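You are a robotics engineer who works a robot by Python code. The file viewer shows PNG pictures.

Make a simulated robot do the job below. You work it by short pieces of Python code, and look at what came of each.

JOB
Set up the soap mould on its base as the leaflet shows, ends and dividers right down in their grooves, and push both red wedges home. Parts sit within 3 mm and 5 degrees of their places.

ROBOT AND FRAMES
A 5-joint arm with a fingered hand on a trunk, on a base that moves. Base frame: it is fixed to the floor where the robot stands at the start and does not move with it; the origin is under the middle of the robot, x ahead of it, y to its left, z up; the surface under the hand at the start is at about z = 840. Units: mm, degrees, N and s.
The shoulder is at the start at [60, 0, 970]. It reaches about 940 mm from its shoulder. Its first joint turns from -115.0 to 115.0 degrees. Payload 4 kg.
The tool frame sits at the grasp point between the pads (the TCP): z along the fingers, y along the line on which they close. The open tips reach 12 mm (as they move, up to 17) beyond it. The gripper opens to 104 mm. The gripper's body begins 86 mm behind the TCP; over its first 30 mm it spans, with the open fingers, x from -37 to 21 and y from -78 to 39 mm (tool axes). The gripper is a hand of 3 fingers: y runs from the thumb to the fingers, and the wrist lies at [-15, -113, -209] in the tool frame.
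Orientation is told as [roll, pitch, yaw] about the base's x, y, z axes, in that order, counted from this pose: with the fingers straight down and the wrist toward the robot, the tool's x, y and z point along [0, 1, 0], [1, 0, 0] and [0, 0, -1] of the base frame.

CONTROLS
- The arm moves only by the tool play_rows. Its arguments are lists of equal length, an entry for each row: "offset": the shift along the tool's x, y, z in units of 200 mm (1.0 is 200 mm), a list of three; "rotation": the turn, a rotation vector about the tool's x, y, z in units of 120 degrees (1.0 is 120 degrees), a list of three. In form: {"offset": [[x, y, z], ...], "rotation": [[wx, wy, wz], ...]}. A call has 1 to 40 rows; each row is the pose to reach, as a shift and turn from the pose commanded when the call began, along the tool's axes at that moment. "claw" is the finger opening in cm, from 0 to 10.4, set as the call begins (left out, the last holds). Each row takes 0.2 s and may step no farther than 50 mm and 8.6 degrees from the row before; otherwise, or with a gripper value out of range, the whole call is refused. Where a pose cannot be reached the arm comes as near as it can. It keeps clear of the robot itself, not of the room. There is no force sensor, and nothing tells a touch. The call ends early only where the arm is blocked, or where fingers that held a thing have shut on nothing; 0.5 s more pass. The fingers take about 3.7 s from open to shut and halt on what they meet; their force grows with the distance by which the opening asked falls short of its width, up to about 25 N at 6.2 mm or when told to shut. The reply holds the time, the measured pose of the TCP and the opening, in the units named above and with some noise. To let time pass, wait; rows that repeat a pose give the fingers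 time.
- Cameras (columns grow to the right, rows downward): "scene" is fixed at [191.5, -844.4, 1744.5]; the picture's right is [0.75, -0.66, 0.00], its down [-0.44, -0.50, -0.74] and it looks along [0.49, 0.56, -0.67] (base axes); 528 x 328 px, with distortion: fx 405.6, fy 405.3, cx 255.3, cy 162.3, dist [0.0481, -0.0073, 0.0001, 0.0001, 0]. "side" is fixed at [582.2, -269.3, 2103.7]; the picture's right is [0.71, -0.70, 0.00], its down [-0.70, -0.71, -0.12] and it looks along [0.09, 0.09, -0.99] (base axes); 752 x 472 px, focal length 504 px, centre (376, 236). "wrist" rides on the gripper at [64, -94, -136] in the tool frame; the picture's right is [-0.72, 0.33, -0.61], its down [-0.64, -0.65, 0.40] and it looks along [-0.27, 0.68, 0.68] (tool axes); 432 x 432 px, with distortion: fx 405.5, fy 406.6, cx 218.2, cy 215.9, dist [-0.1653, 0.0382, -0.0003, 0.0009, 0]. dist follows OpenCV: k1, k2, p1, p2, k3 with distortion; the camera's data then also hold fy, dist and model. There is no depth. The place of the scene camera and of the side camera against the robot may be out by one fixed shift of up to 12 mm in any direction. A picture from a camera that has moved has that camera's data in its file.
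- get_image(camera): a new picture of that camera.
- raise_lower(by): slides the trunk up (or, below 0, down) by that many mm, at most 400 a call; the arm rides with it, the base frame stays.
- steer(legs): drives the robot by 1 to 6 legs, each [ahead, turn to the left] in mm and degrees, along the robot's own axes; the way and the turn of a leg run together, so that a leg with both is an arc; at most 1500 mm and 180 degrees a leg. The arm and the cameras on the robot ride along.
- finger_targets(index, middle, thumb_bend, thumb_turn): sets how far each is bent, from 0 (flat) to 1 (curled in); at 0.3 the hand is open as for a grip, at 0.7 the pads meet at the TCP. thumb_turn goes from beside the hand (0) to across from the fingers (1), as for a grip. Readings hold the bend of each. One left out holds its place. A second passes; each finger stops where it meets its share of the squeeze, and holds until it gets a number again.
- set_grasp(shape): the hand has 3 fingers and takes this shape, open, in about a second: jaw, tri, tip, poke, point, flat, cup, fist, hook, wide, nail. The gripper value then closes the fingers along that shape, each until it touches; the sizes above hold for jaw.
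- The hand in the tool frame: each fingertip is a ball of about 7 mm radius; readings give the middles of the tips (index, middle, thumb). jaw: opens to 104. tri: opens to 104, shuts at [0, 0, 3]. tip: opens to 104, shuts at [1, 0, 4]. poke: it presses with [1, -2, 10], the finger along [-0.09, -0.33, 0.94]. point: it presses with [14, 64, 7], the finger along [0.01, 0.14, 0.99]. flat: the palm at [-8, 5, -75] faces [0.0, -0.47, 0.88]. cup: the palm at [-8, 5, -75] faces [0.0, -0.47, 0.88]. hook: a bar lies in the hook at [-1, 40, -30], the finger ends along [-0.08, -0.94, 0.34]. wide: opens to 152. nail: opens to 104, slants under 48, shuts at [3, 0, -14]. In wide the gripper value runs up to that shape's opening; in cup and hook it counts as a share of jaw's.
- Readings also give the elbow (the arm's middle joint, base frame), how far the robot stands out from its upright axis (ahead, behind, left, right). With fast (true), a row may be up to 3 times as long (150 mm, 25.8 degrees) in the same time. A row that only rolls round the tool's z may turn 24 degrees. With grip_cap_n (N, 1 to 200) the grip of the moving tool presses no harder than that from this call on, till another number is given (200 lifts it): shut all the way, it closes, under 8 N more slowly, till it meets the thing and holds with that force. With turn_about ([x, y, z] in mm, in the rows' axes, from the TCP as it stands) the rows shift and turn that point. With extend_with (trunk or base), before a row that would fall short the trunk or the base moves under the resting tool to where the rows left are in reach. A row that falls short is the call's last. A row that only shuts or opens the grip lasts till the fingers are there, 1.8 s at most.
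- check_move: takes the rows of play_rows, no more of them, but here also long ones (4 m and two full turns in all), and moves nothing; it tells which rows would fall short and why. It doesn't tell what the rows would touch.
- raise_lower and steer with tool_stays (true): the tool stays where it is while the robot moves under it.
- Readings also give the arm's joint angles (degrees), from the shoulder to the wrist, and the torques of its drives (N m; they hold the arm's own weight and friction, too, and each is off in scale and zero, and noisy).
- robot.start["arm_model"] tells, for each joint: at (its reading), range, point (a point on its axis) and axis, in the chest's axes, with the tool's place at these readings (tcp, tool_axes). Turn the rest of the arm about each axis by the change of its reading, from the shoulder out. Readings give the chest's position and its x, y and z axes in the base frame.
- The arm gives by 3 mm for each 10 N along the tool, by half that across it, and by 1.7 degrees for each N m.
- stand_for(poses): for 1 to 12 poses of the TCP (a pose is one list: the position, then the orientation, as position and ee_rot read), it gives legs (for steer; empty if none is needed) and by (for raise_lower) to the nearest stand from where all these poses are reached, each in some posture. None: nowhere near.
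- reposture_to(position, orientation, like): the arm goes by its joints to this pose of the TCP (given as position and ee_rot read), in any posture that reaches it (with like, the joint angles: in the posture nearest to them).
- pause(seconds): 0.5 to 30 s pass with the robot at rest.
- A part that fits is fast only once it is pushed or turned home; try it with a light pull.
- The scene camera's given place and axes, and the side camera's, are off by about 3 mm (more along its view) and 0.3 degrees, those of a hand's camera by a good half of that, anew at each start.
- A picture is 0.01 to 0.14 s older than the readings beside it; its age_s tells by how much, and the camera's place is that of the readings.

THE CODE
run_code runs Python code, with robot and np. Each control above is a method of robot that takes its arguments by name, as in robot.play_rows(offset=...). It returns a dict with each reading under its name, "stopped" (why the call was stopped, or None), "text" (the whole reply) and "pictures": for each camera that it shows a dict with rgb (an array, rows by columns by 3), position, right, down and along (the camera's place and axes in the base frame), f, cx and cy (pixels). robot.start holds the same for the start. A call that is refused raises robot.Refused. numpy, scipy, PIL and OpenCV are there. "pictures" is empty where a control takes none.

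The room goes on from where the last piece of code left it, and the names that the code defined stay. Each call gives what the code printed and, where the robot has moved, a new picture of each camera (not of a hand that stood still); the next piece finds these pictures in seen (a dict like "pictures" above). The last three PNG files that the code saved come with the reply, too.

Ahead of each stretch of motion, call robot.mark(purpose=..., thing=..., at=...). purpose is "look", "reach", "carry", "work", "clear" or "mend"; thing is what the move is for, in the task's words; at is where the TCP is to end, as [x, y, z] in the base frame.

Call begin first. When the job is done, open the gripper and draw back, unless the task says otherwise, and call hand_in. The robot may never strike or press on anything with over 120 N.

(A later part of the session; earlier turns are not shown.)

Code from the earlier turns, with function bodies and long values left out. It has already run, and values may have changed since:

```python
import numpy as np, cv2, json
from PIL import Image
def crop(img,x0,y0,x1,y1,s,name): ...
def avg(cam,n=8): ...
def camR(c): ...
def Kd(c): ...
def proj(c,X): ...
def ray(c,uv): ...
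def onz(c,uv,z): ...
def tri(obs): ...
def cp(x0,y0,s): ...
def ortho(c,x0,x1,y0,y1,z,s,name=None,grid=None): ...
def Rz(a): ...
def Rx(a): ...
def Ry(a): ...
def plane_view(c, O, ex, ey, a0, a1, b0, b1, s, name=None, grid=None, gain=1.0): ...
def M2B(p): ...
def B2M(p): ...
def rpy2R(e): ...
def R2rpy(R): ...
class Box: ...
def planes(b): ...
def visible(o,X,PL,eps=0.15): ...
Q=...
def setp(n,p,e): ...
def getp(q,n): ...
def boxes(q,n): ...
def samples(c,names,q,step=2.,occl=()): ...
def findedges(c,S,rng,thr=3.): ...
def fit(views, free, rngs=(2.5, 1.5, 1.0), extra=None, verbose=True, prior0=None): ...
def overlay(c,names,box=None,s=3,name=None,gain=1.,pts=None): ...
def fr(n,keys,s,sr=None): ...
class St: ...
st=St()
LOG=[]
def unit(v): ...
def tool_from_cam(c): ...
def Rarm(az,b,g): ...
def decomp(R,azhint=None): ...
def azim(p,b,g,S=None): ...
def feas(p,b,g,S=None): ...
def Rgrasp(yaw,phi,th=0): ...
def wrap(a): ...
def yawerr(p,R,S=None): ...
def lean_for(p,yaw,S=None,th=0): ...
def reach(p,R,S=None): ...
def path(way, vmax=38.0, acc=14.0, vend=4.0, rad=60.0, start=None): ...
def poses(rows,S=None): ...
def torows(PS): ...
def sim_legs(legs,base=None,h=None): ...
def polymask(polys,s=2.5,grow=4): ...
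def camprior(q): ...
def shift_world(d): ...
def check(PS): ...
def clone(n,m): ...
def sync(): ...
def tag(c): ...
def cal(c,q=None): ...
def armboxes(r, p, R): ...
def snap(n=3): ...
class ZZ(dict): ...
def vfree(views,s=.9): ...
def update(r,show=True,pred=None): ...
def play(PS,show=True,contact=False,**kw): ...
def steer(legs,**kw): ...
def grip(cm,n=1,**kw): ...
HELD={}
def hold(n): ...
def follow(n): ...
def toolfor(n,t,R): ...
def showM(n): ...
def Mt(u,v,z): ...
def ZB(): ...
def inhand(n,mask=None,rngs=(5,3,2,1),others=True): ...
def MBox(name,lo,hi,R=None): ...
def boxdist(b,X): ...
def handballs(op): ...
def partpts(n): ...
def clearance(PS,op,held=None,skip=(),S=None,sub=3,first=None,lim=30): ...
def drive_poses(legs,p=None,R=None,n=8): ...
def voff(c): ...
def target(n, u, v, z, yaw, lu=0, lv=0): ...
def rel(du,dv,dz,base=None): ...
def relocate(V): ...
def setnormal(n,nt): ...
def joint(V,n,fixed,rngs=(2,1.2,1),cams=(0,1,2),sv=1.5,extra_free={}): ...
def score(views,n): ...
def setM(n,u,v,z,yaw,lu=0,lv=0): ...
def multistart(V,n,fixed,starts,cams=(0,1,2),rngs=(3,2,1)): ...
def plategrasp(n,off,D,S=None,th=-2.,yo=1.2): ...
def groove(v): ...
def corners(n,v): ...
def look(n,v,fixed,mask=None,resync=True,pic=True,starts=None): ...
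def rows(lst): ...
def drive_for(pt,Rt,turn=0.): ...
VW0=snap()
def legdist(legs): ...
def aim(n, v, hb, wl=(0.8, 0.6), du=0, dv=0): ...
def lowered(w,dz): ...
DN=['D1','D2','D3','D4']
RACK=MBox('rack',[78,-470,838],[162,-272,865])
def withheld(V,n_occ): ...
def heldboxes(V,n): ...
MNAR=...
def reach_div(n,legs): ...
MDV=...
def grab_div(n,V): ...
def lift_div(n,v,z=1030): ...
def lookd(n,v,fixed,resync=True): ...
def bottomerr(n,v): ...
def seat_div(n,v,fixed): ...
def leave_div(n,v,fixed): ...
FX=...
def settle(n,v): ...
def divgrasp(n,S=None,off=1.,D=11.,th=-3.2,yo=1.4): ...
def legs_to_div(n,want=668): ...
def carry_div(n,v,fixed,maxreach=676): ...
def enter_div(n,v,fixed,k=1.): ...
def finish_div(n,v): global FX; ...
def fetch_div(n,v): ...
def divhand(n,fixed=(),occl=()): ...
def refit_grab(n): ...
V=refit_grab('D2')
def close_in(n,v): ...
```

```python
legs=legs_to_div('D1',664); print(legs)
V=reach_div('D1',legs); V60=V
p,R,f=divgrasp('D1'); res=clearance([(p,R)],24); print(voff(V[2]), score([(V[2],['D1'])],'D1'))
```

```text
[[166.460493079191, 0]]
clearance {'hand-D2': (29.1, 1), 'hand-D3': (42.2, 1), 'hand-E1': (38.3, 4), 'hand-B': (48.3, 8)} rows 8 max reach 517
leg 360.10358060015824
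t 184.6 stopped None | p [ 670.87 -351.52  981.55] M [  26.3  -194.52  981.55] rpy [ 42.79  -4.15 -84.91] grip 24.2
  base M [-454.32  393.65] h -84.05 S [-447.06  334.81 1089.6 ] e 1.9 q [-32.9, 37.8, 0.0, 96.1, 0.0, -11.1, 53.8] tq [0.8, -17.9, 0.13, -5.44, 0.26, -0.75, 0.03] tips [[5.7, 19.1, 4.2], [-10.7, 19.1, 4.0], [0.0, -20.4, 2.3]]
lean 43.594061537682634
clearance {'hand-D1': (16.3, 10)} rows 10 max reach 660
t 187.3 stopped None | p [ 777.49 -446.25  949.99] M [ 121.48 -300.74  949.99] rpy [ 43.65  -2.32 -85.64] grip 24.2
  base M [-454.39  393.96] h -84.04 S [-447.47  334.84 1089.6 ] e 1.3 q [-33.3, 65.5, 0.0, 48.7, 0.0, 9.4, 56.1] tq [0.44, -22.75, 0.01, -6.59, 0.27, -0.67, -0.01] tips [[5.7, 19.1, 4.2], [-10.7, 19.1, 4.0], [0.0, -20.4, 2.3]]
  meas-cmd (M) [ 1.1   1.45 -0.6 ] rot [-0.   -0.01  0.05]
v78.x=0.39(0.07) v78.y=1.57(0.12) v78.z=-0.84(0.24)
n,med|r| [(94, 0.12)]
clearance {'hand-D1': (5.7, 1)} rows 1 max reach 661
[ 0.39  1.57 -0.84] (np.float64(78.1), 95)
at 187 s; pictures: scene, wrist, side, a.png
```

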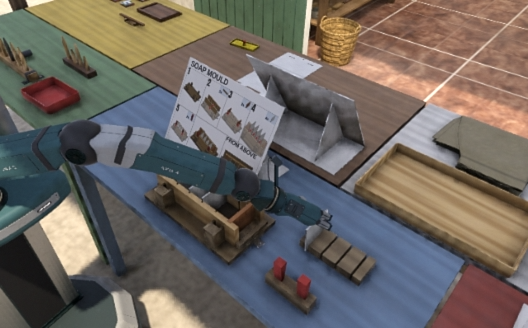

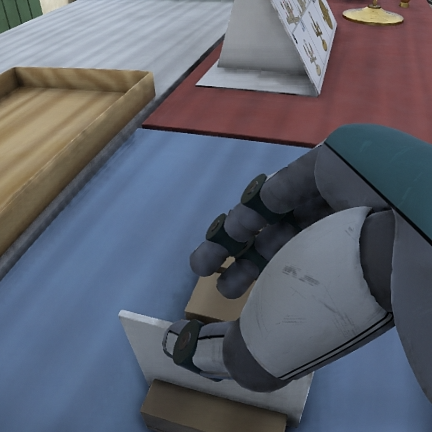

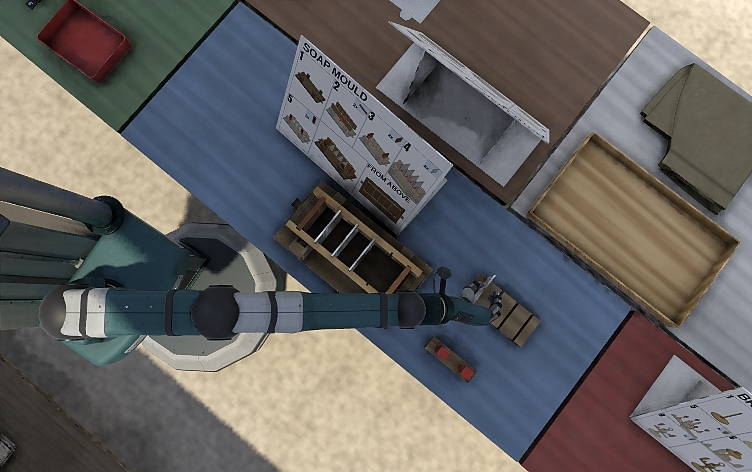

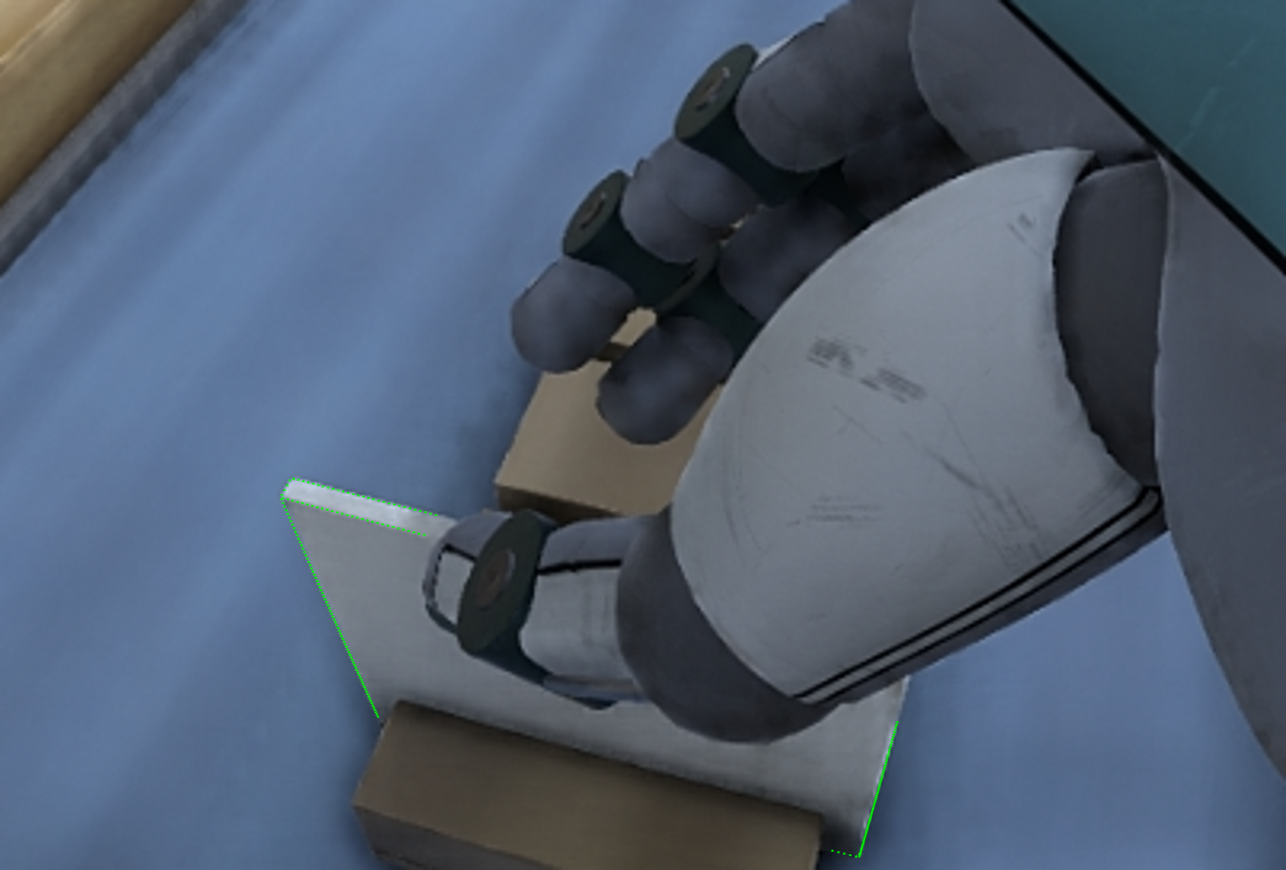

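```python
V61=grab_div('D1',V60)
print(HELD['D1'][0])
```

```text
t 190.1 stopped None | p [ 777.3  -446.76  917.63] M [ 121.23 -301.23  917.63] rpy [ 43.56  -2.38 -85.68] grip 2.2
  base M [-454.39  393.96] h -84.04 S [-446.73  335.44 1089.6 ] e 2.6 q [-33.2, 68.6, 0.0, 47.7, 0.0, 7.2, 55.8] tq [1.02, -23.31, 0.14, -6.6, 0.26, -0.78, 0.03] tips [[5.4, 4.7, 4.0], [-10.3, 6.1, 2.4], [0.0, -7.8, 1.7]]
  meas-cmd (M) [0.28 0.25 0.17] rot [-0.05  0.12  0.  ]
[(112.5, 137), (57.6, 145), (68.3, 135), (73.9, 173), (59.5, 143), (68.5, 135)]
in hand [ 5.83  1.37 -9.84] normal in tool [0.0059, 0.9968, 0.0795] up [0.6808, 0.0542, -0.7305]
D1 M pos [ 118.63 -302.03  928.83] yaw -88.82 top leans (u,v) deg [-0.6  -0.71]
[ 5.83  1.37 -9.84]
at 190 s; pictures: scene, wrist, side, a.png
```

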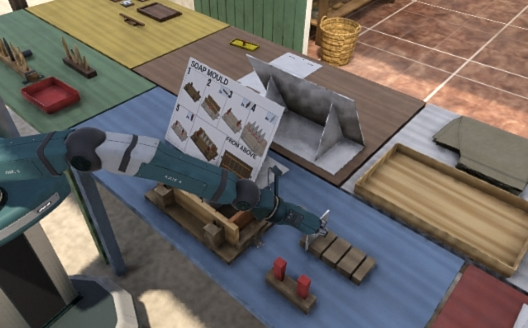

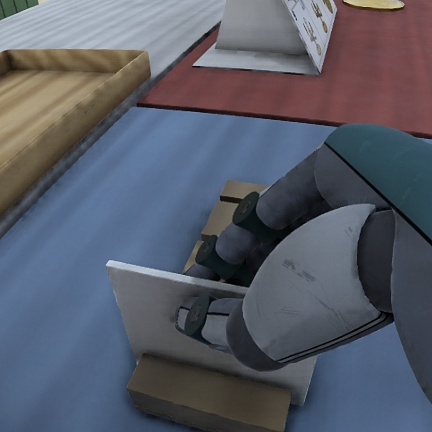

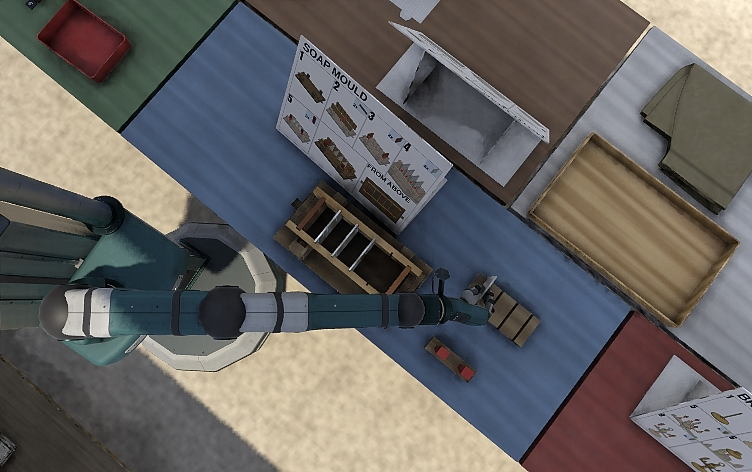

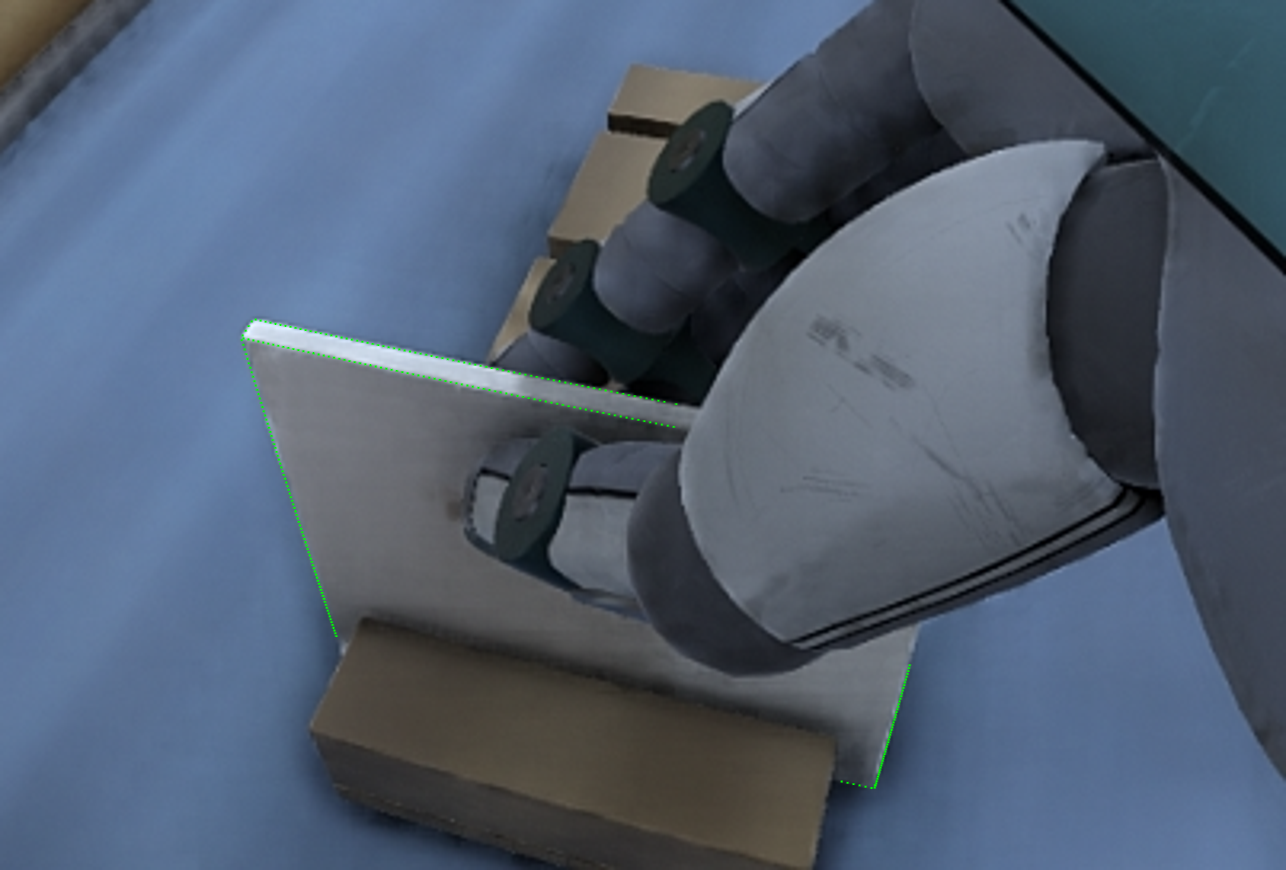

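```python
V62=lift_div('D1',-78,1036)
```

```text
clearance {} rows 15 max reach 662
t 193.6 stopped None | p [ 666.55 -339.29 1036.23] M [  23.39 -181.88 1036.23] rpy [ 43.6   -2.46 -85.77] grip 2.0
  base M [-454.39  393.91] h -84.04 S [-446.36  335.7  1089.6 ] e 3.3 q [-33.1, 31.0, 0.0, 97.0, 0.0, -4.4, 55.8] tq [0.4, -17.59, 0.18, -5.8, 0.28, -0.85, 0.06] tips [[5.4, 4.7, 4.0], [-10.3, 6.1, 2.4], [0.0, -7.8, 1.7]]
  meas-cmd (M) [-0.84 -2.16  0.62] rot [-0.14  0.09 -0.08]
[(170.8, 185)]
in hand [ 5.62  1.61 -9.68] normal in tool [-0.0152, 0.9965, 0.0819] up [0.6836, 0.0701, -0.7265]
D1 M pos [  20.75 -182.91 1047.18] yaw -89.68 top leans (u,v) deg [-0.4  -1.55]
at 194 s; pictures: scene, wrist, side, a.png
```

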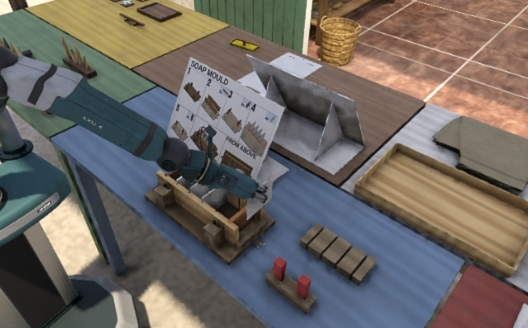

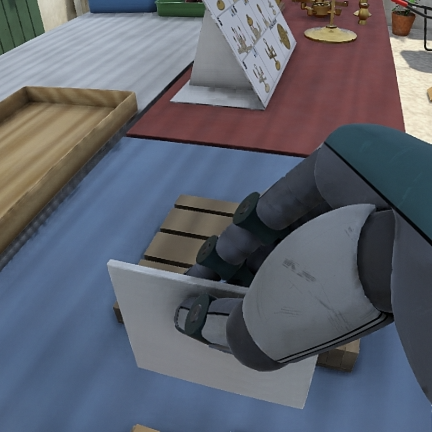

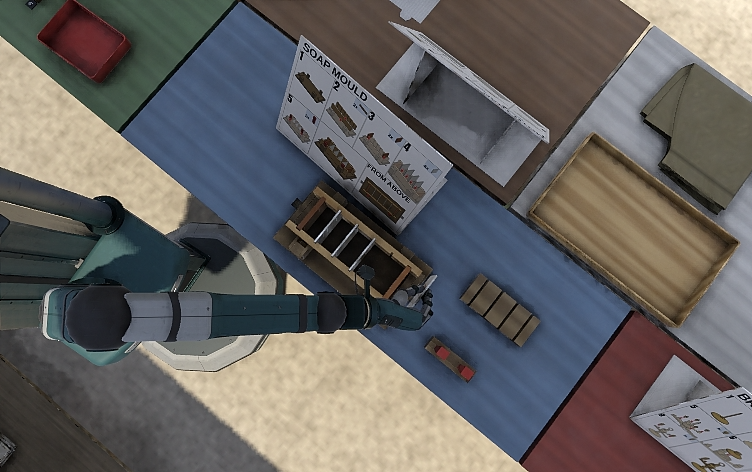

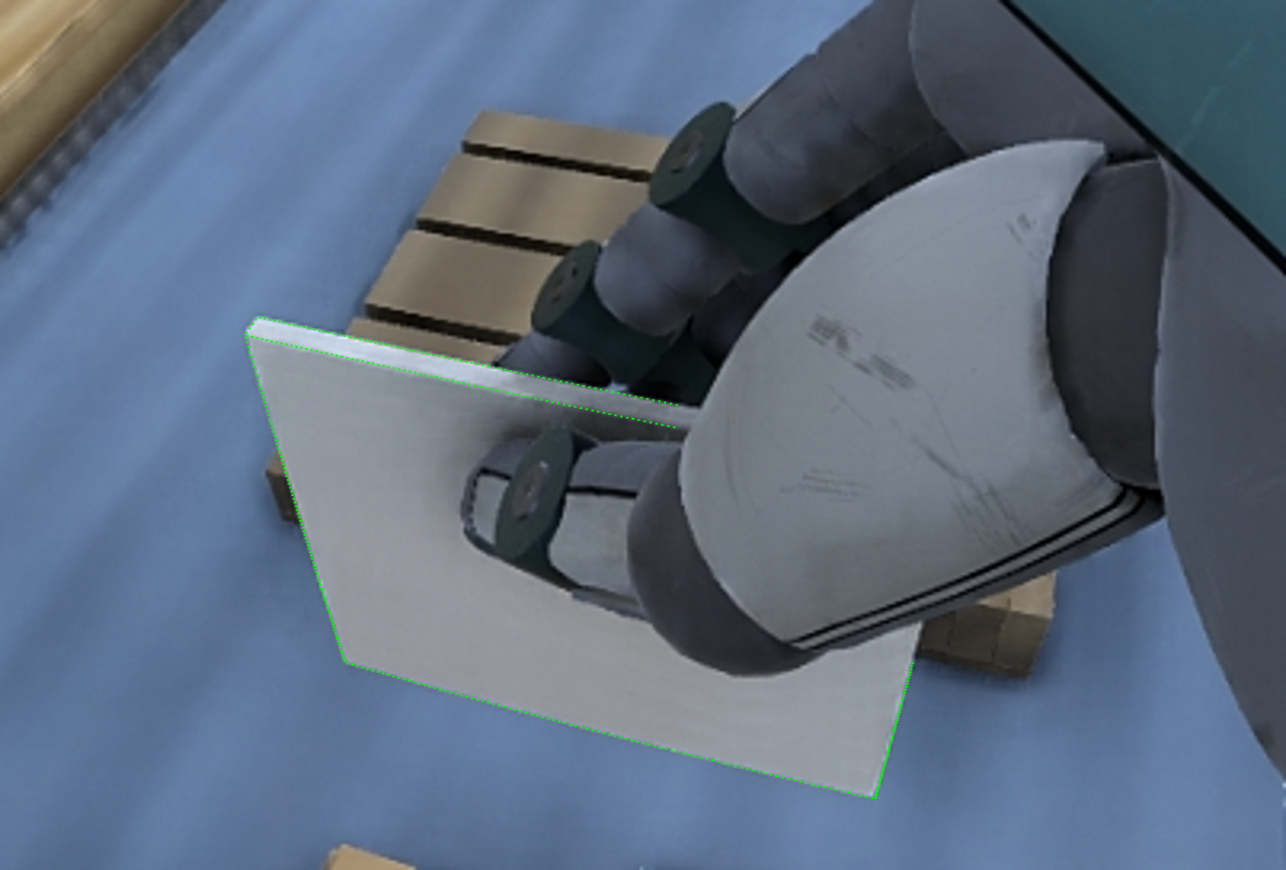

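```python
V63=carry_div('D1',-78,FX); print(bottomerr('D1',-78))
```

```text
[[np.float64(-138.48487820984784), 0.0]] [-468.77  531.64    0.  ] -84.04273074329035 reach 530.7609868292656
[[np.float64(-138.48487820984784), 0.0]] -0.10487109003048545
clearance {'D1-A': (36.9, 5), 'D1-B': (37.5, 2), 'D1-E1': (36.5, 3), 'D1-D2': (26.9, 8)} rows 8 max reach 513
leg 361.10534174440994
t 195.1 stopped None | p [ 636.28 -202.62 1036.98] M [   8.83  -42.65 1036.98] rpy [ 43.58  -2.42 -85.81] grip 2.0
  base M [-472.77  536.61] h -84.00 S [-464.1   478.88 1089.6 ] e 4.4 q [-33.1, 30.9, 0.0, 96.9, 0.0, -4.2, 55.8] tq [1.03, -17.25, 0.09, -5.86, 0.25, -0.78, 0.02] tips [[5.4, 4.7, 4.0], [-10.3, 6.1, 2.4], [0.0, -7.8, 1.7]]
[(163.0, 187)]
in hand [ 5.54  2.05 -8.88] normal in tool [-0.0185, 0.9964, 0.083] up [0.6851, 0.0731, -0.7248]
D1 M pos [   6.65  -44.18 1047.31] yaw -89.81 top leans (u,v) deg [-0.27 -1.76]
yaw error -0.43441135640898665
aim: lean [0.56 0.24] yaw err -0.09
clearance {'D1-D2': (27.2, 1), 'D1-B': (4.5, 6), 'D1-A': (5.4, 6), 'D1-M': (23.4, 6)} rows 6 max reach 540
t 196.7 stopped None | p [ 642.96 -236.84 1004.18] M [  11.58  -77.41 1004.18] rpy [ 42.78  -4.33 -85.99] grip 2.0
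  base M [-472.23  536.  ] h -84.00 S [-464.13  477.74 1089.4 ] e 3.3 q [-31.7, 37.9, 0.0, 91.4, 0.0, -6.7, 53.6] tq [0.72, -18.62, 0.11, -5.7, 0.29, -0.86, 0.08] tips [[5.4, 4.7, 4.0], [-10.3, 6.1, 2.4], [0.0, -7.8, 1.7]]
  meas-cmd (M) [ 1.   -0.77 -0.5 ] rot [ 0.13  0.05 -0.03]
[(170.7, 185)]
in hand [ 5.62  1.67 -9.59] normal in tool [-0.0165, 0.9964, 0.0826] up [0.684, 0.0715, -0.7259]
D1 M pos [   9.16  -78.16 1015.13] yaw -89.99 top leans (u,v) deg [0.52 0.2 ]
D1.x=640.84(0.21) D1.y=-236.23(0.19) D1.z=1014.29(0.23) D1.r=-0.52(0.16) D1.p=-0.20(0.08) D1.w=-83.47(0.13) v82.x=0.21(0.05) v82.y=1.61(0.09) v82.z=-0.85(0.13)
n,med|r| [(493, 0.15)]
in hand [ 5.62  1.67 -9.6 ] normal in tool [-0.0164, 0.9964, 0.0826] up [0.684, 0.0715, -0.726]
D1 M pos [   9.55  -76.57 1014.29] yaw -89.99 top leans (u,v) deg [0.52 0.2 ]
   far bottom  edge gap 2.13  dv 0.37  above floor 73.5
   near bottom edge gap 2.15  dv 0.45  above floor 74.4
   far top     edge gap 1.37  dv 0.67  above floor 157.5
   near top    edge gap 2.92  dv 0.75  above floor 158.4
(np.float64(0.011524978191834734), np.float64(0.41159154469947623), np.float64(73.92712189485906), np.float64(-0.04794596326036071))
at 197 s; pictures: scene, wrist, side, a.png
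```

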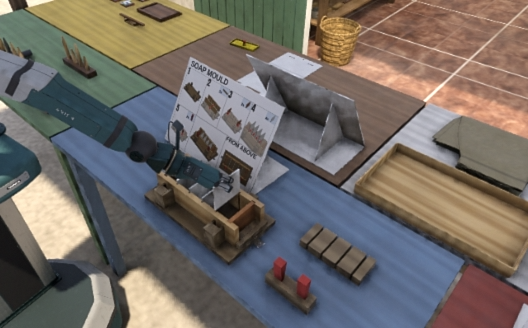

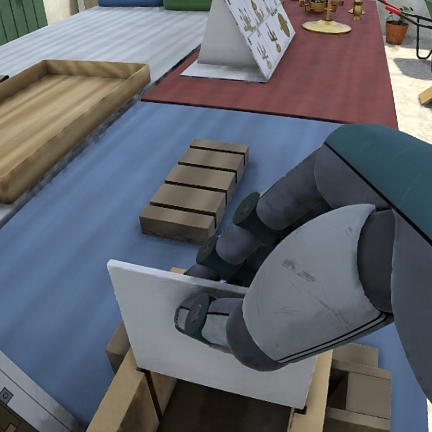

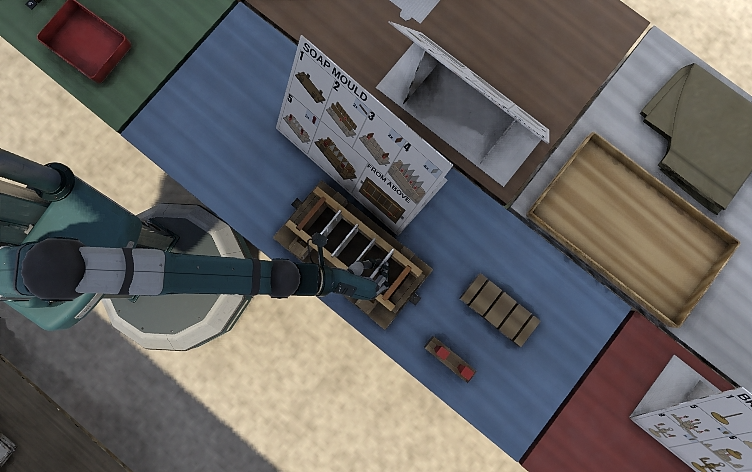

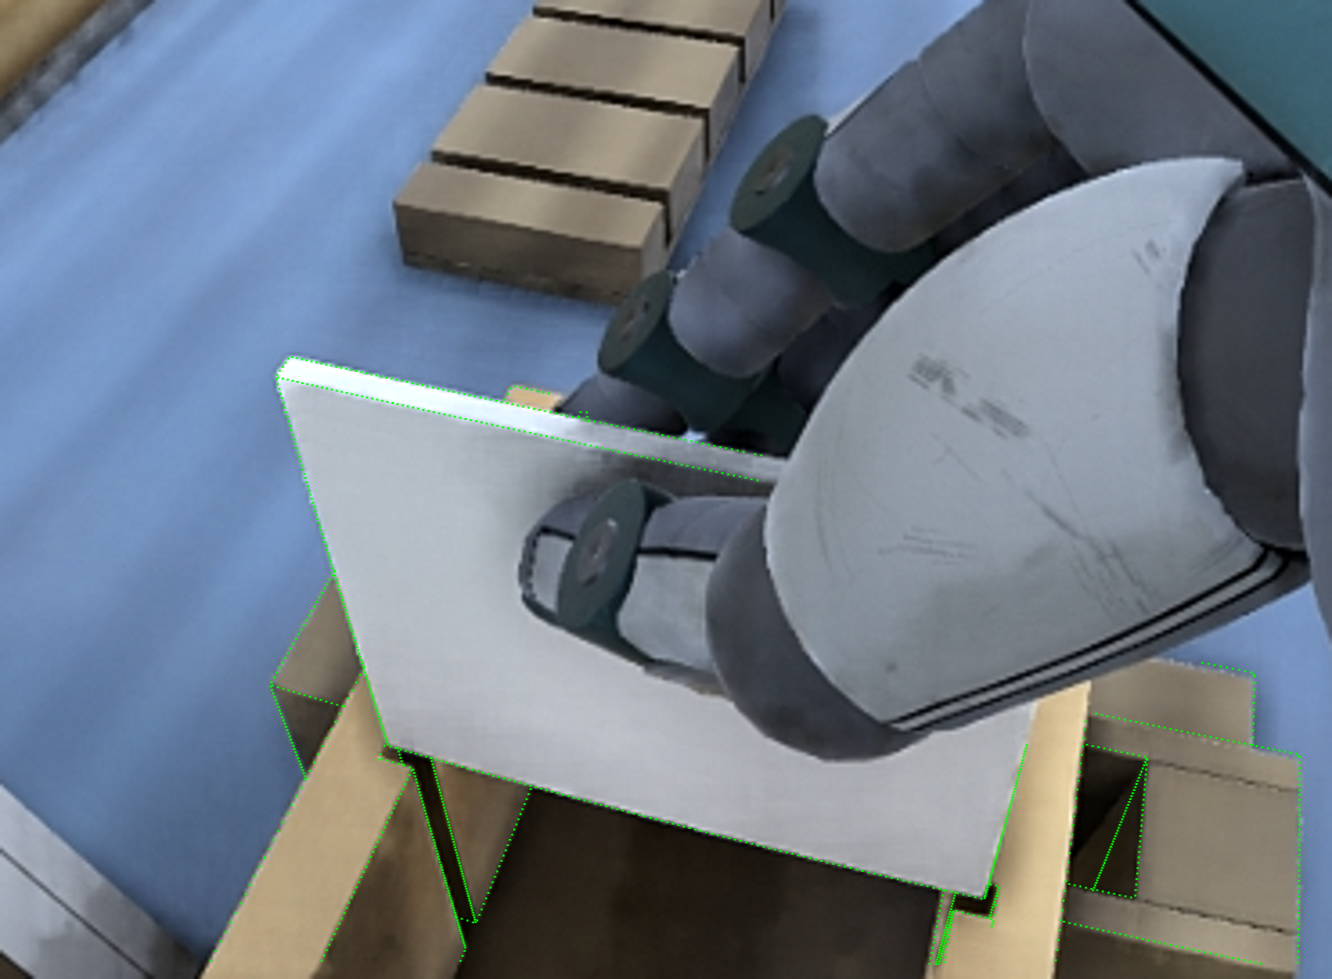

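```python
res=clearance(rows([rel(0,0,-76)]),24,skip=('D1',))
assert min(x[0] for x in res.values())>3
V64=finish_div('D1',-78)
```

```text
clearance {'hand-E1': (8.8, 1), 'hand-D2': (6.8, 1), 'hand-A': (14.0, 1), 'hand-B': (27.3, 1)} rows 1 max reach 538
[(160.6, 185)]
in hand [ 5.63  1.68 -9.56] normal in tool [-0.0148, 0.9965, 0.0817] up [0.6842, 0.0697, -0.726]
D1 M pos [   8.27  -78.8  1005.47] yaw -89.96 top leans (u,v) deg [0.44 0.36]
D1.x=639.94(0.21) D1.y=-236.44(0.19) D1.z=1005.16(0.22) D1.r=-0.44(0.17) D1.p=-0.36(0.08) D1.w=-83.44(0.14) v83.x=0.11(0.04) v83.y=2.14(0.09) v83.z=-0.32(0.12)
n,med|r| [(499, 0.15)]
in hand [ 5.63  1.67 -9.57] normal in tool [-0.0147, 0.9965, 0.0817] up [0.6842, 0.0696, -0.726]
D1 M pos [   8.62  -76.68 1005.16] yaw -89.96 top leans (u,v) deg [0.44 0.36]
   far bottom  edge gap 2.93  dv 0.06  above floor 64.4
   near bottom edge gap 1.35  dv 0.10  above floor 65.2
   far top     edge gap 2.29  dv 0.59  above floor 148.4
   near top    edge gap 1.99  dv 0.63  above floor 149.2
(np.float64(-0.7905214634259234), np.float64(0.07995157252923946), np.float64(64.80321263349413), np.float64(-0.023127960459817132)) turned in hand [-0.01 -0.1   0.04]
clearance {'hand-D2': (13.2, 8), 'hand-E1': (14.1, 8), 'hand-A': (14.2, 8), 'hand-B': (26.5, 8)} rows 8 max reach 537
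t 199.7 stopped None | p [ 643.88 -238.2   928.82] M [ 12.34 -78.87 928.82] rpy [ 42.91  -4.45 -85.97] grip 2.0
  base M [-472.28  536.06] h -84.00 S [-464.64  477.44 1089.5 ] e 2.5 q [-31.6, 45.9, 0.0, 91.4, 0.0, -14.8, 53.5] tq [1.18, -18.31, 0.17, -4.13, 0.27, -0.5, 0.0] tips [[5.4, 4.7, 4.0], [-10.3, 6.1, 2.4], [0.8, -7.8, 2.1]]
  meas-cmd (M) [ 0.02 -2.5   1.2 ] rot [-0.08 -0.02 -0.18]
   far bottom  edge gap 2.18  dv -0.94  above floor 0.1
   near bottom edge gap 2.11  dv -0.63  above floor 1.1
   far top     edge gap 1.29  dv -0.60  above floor 84.0
   near top    edge gap 3.00  dv -0.29  above floor 85.1
(np.float64(92.6), 124)
clearance {'hand-A': (16.4, 1), 'hand-B': (27.4, 1), 'hand-E1': (9.7, 1), 'hand-D1': (9.4, 1), 'hand-D2': (8.0, 1)} rows 5 max reach 537
A M pos [-42.55   0.06 925.93] yaw -0.07 top leans (u,v) deg [0. 0.]
B M pos [ 60.4    0.11 926.49] yaw 179.94 top leans (u,v) deg [0. 0.]
D1 M pos [  9.99 -78.2  940.13] yaw -90.27 top leans (u,v) deg [0.69 0.11]
   far bottom  edge gap 2.00  dv -0.70  above floor -0.8
   near bottom edge gap 2.29  dv -0.20  above floor 0.3
   far top     edge gap 0.99  dv -0.55  above floor 83.2
   near top    edge gap 3.30  dv -0.04  above floor 84.3
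PLACED D1
at 202 s; pictures: scene, wrist, side, a.png, b.png
```

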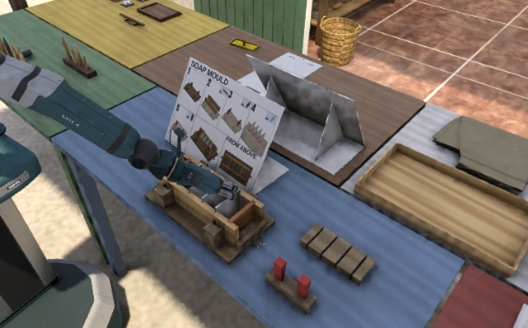

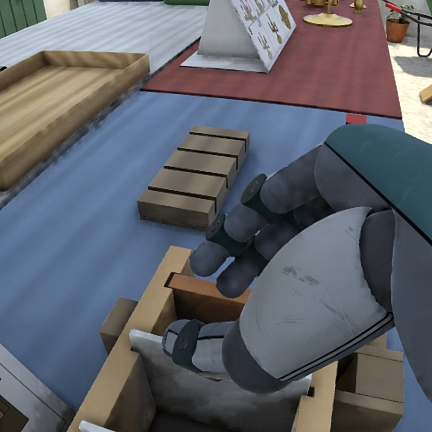

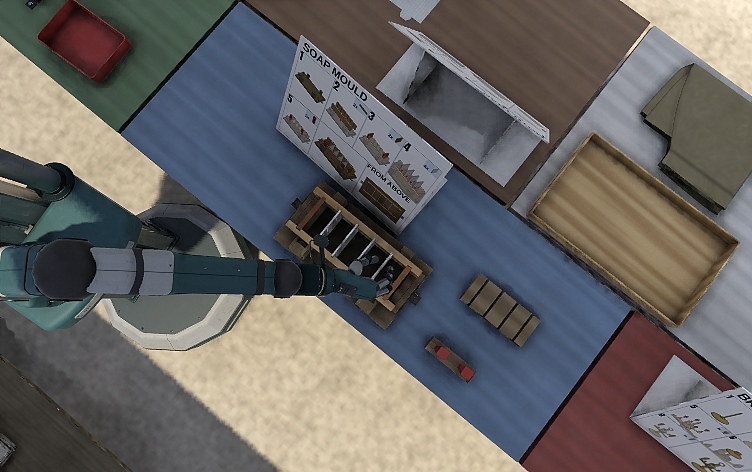

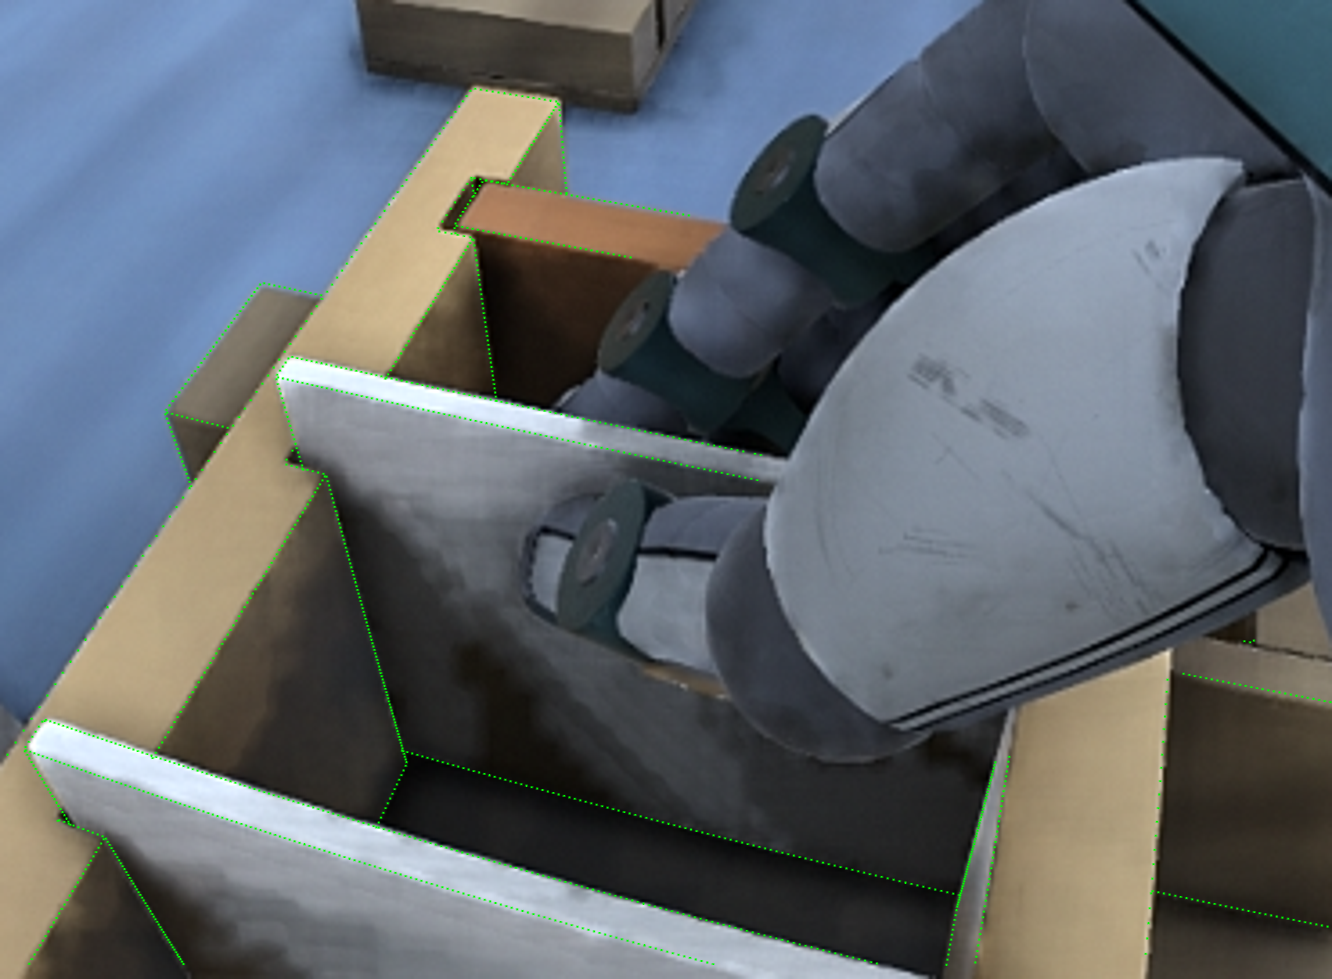

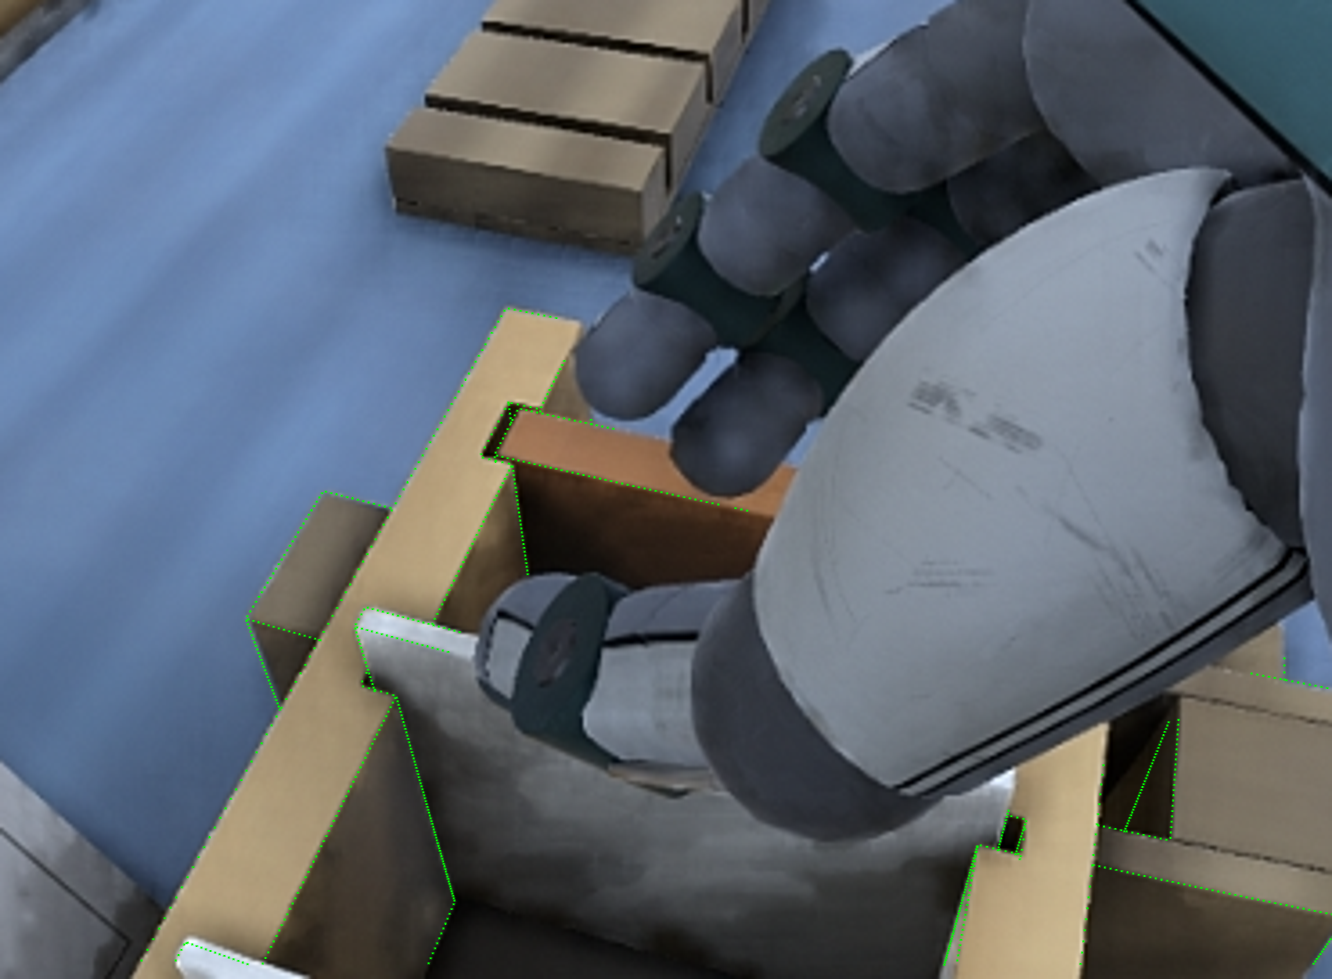

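```python
def redmask(im):
    im=np.asarray(im,float); return (im[...,0]>1.8*im[...,1])&(im[...,0]>1.7*im[...,2])&(im[...,0]>35)
out=[]
for i,(r,w) in enumerate(LOG):
    c=dict(w); c['cam']='wrist'
    try:
        X=np.array([Mt(-51,-313,z) for z in (935,915,895,875)]+[Mt(-51,-384,z) for z in (935,915,895,875)])
        Y=(X-np.array(c['position']))@camR(c).T
        uv=proj(c,X); ok=(Y[:,2]>20)&(np.hypot(Y[:,0],Y[:,1])<Y[:,2])&(uv>3).all(1)&(uv<429).all(1)
        m=redmask(c['rgb']); vis=[int(ok[k] and m[int(uv[k,1]),int(uv[k,0])]) for k in range(8)]
        if sum(vis)>=2: print(i,r['time'],vis,B2M(np.array(c['position'])).round(0),Y[0,2].round(0)); out.append(i)
    except Exception as e: print(i,e); break
```

```text
35 85.0 [1, 0, 0, 0, 1, 1, 0, 0] [  -4.  -32. 1059.] 277.0
36 86.4 [1, 0, 0, 0, 1, 1, 1, 0] [  -4.  -32. 1059.] 277.0
42 99.7 [1, 1, 1, 1, 1, 1, 1, 1] [ -85.  -85. 1158.] 320.0
43 101.8 [1, 1, 1, 0, 1, 1, 1, 1] [ -78.  -81. 1160.] 324.0
44 107.3 [1, 1, 1, 1, 1, 1, 1, 1] [-104.  232. 1161.] 551.0
45 109.5 [1, 1, 1, 1, 1, 1, 1, 0] [  -4.  225. 1136.] 510.0
46 110.8 [1, 1, 1, 1, 1, 1, 1, 1] [  -6.  223. 1126.] 501.0
47 112.6 [0, 1, 1, 1, 0, 1, 1, 1] [  -6.  224. 1062.] 457.0
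48 113.9 [0, 1, 1, 1, 0, 1, 1, 1] [  -6.  224. 1062.] 457.0
49 115.3 [1, 1, 1, 1, 1, 1, 1, 1] [  -4.  212. 1141.] 504.0
55 128.9 [1, 1, 1, 1, 1, 1, 1, 1] [ -43.  284. 1172.] 584.0
56 131.2 [1, 1, 1, 0, 1, 1, 1, 1] [ -20.  184. 1142.] 499.0
57 132.7 [1, 1, 1, 0, 1, 1, 1, 1] [ -22.  183. 1141.] 498.0
58 133.7 [1, 1, 1, 0, 1, 1, 1, 1] [ -20.  182. 1135.] 493.0
59 135.6 [1, 1, 1, 1, 1, 1, 1, 1] [ -22.  183. 1066.] 450.0
60 136.7 [1, 1, 1, 1, 1, 1, 1, 1] [ -20.  184. 1067.] 450.0
61 138.1 [1, 1, 1, 1, 1, 1, 1, 1] [ -21.  184. 1122.] 486.0
66 148.7 [1, 1, 0, 0, 0, 0, 1, 1] [   9. -195. 1176.] 230.0
67 151.2 [1, 0, 0, 0, 1, 1, 1, 0] [ -35.  176. 1176.] 507.0
68 151.8 [1, 0, 0, 0, 1, 1, 1, 0] [ -34.  177. 1176.] 507.0
69 152.3 [1, 0, 0, 0, 1, 1, 1, 0] [ -34.  176. 1175.] 507.0
70 153.7 [1, 1, 1, 1, 1, 1, 1, 1] [ -45.  276. 1177.] 583.0
71 156.3 [1, 1, 1, 1, 1, 1, 1, 1] [ -20.  129. 1144.] 458.0
72 157.3 [1, 1, 1, 1, 1, 1, 1, 1] [ -22.  129. 1133.] 451.0
73 160.1 [1, 1, 1, 1, 1, 1, 1, 1] [ -20.  130. 1069.] 410.0
74 161.3 [1, 1, 1, 1, 1, 1, 1, 1] [ -18.  130. 1068.] 408.0
75 162.6 [1, 1, 1, 1, 1, 1, 1, 1] [ -20.  130. 1123.] 445.0
80 173.5 [0, 1, 1, 1, 0, 0, 0, 0] [  -6. -138. 1175.] 272.0
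85 180.4 [1, 1, 1, 0, 1, 1, 1, 1] [ -32.   80. 1064.] 366.0
86 181.6 [1, 1, 1, 0, 1, 1, 1, 1] [ -32.   81. 1063.] 366.0
87 182.9 [0, 0, 0, 0, 1, 1, 0, 0] [ -33.   78. 1119.] 399.0
96 199.7 [1, 1, 0, 0, 1, 1, 1, 0] [ -28.   29. 1064.] 330.0
97 200.8 [1, 1, 0, 0, 1, 1, 1, 0] [ -27.   28. 1065.] 329.0
at 202 s; pictures: none, as the robot has not moved
```

```python
def tile(c,X,half,size=440,gain=1.3):
    uv=proj(c,np.array([X]))[0]; x0,y0=int(uv[0]-half),int(uv[1]-half)
    return np.array(Image.fromarray((np.asarray(c['rgb'])*gain).clip(0,255).astype(np.uint8)).crop((x0,y0,x0+2*half,y0+2*half)).resize((size,size),Image.BICUBIC))
Xw=Mt(-51,-345,905)
T=[tile(LOG[i][1],Xw,h) for i,h in((36,80),(42,70),(43,70),(66,90),(80,80),(85,60))]
Image.fromarray(np.vstack([np.hstack(T[:3]),np.hstack(T[3:])])).save('a.png')
V65=snap(6); V65[2]['mask']=MNAR
T=[tile(cal(V65[0]),Xw,40,660,1.2),tile(cal(V65[1]),Xw,40,660,1.2)]
Image.fromarray(np.hstack(T)).save('b.png')
Image.fromarray(np.asarray(VW0[2]['rgb']).astype(np.uint8)).resize((1000,1000),Image.BICUBIC).save('c.png')
```

```text
at 202 s; pictures: a.png, b.png, c.png
```

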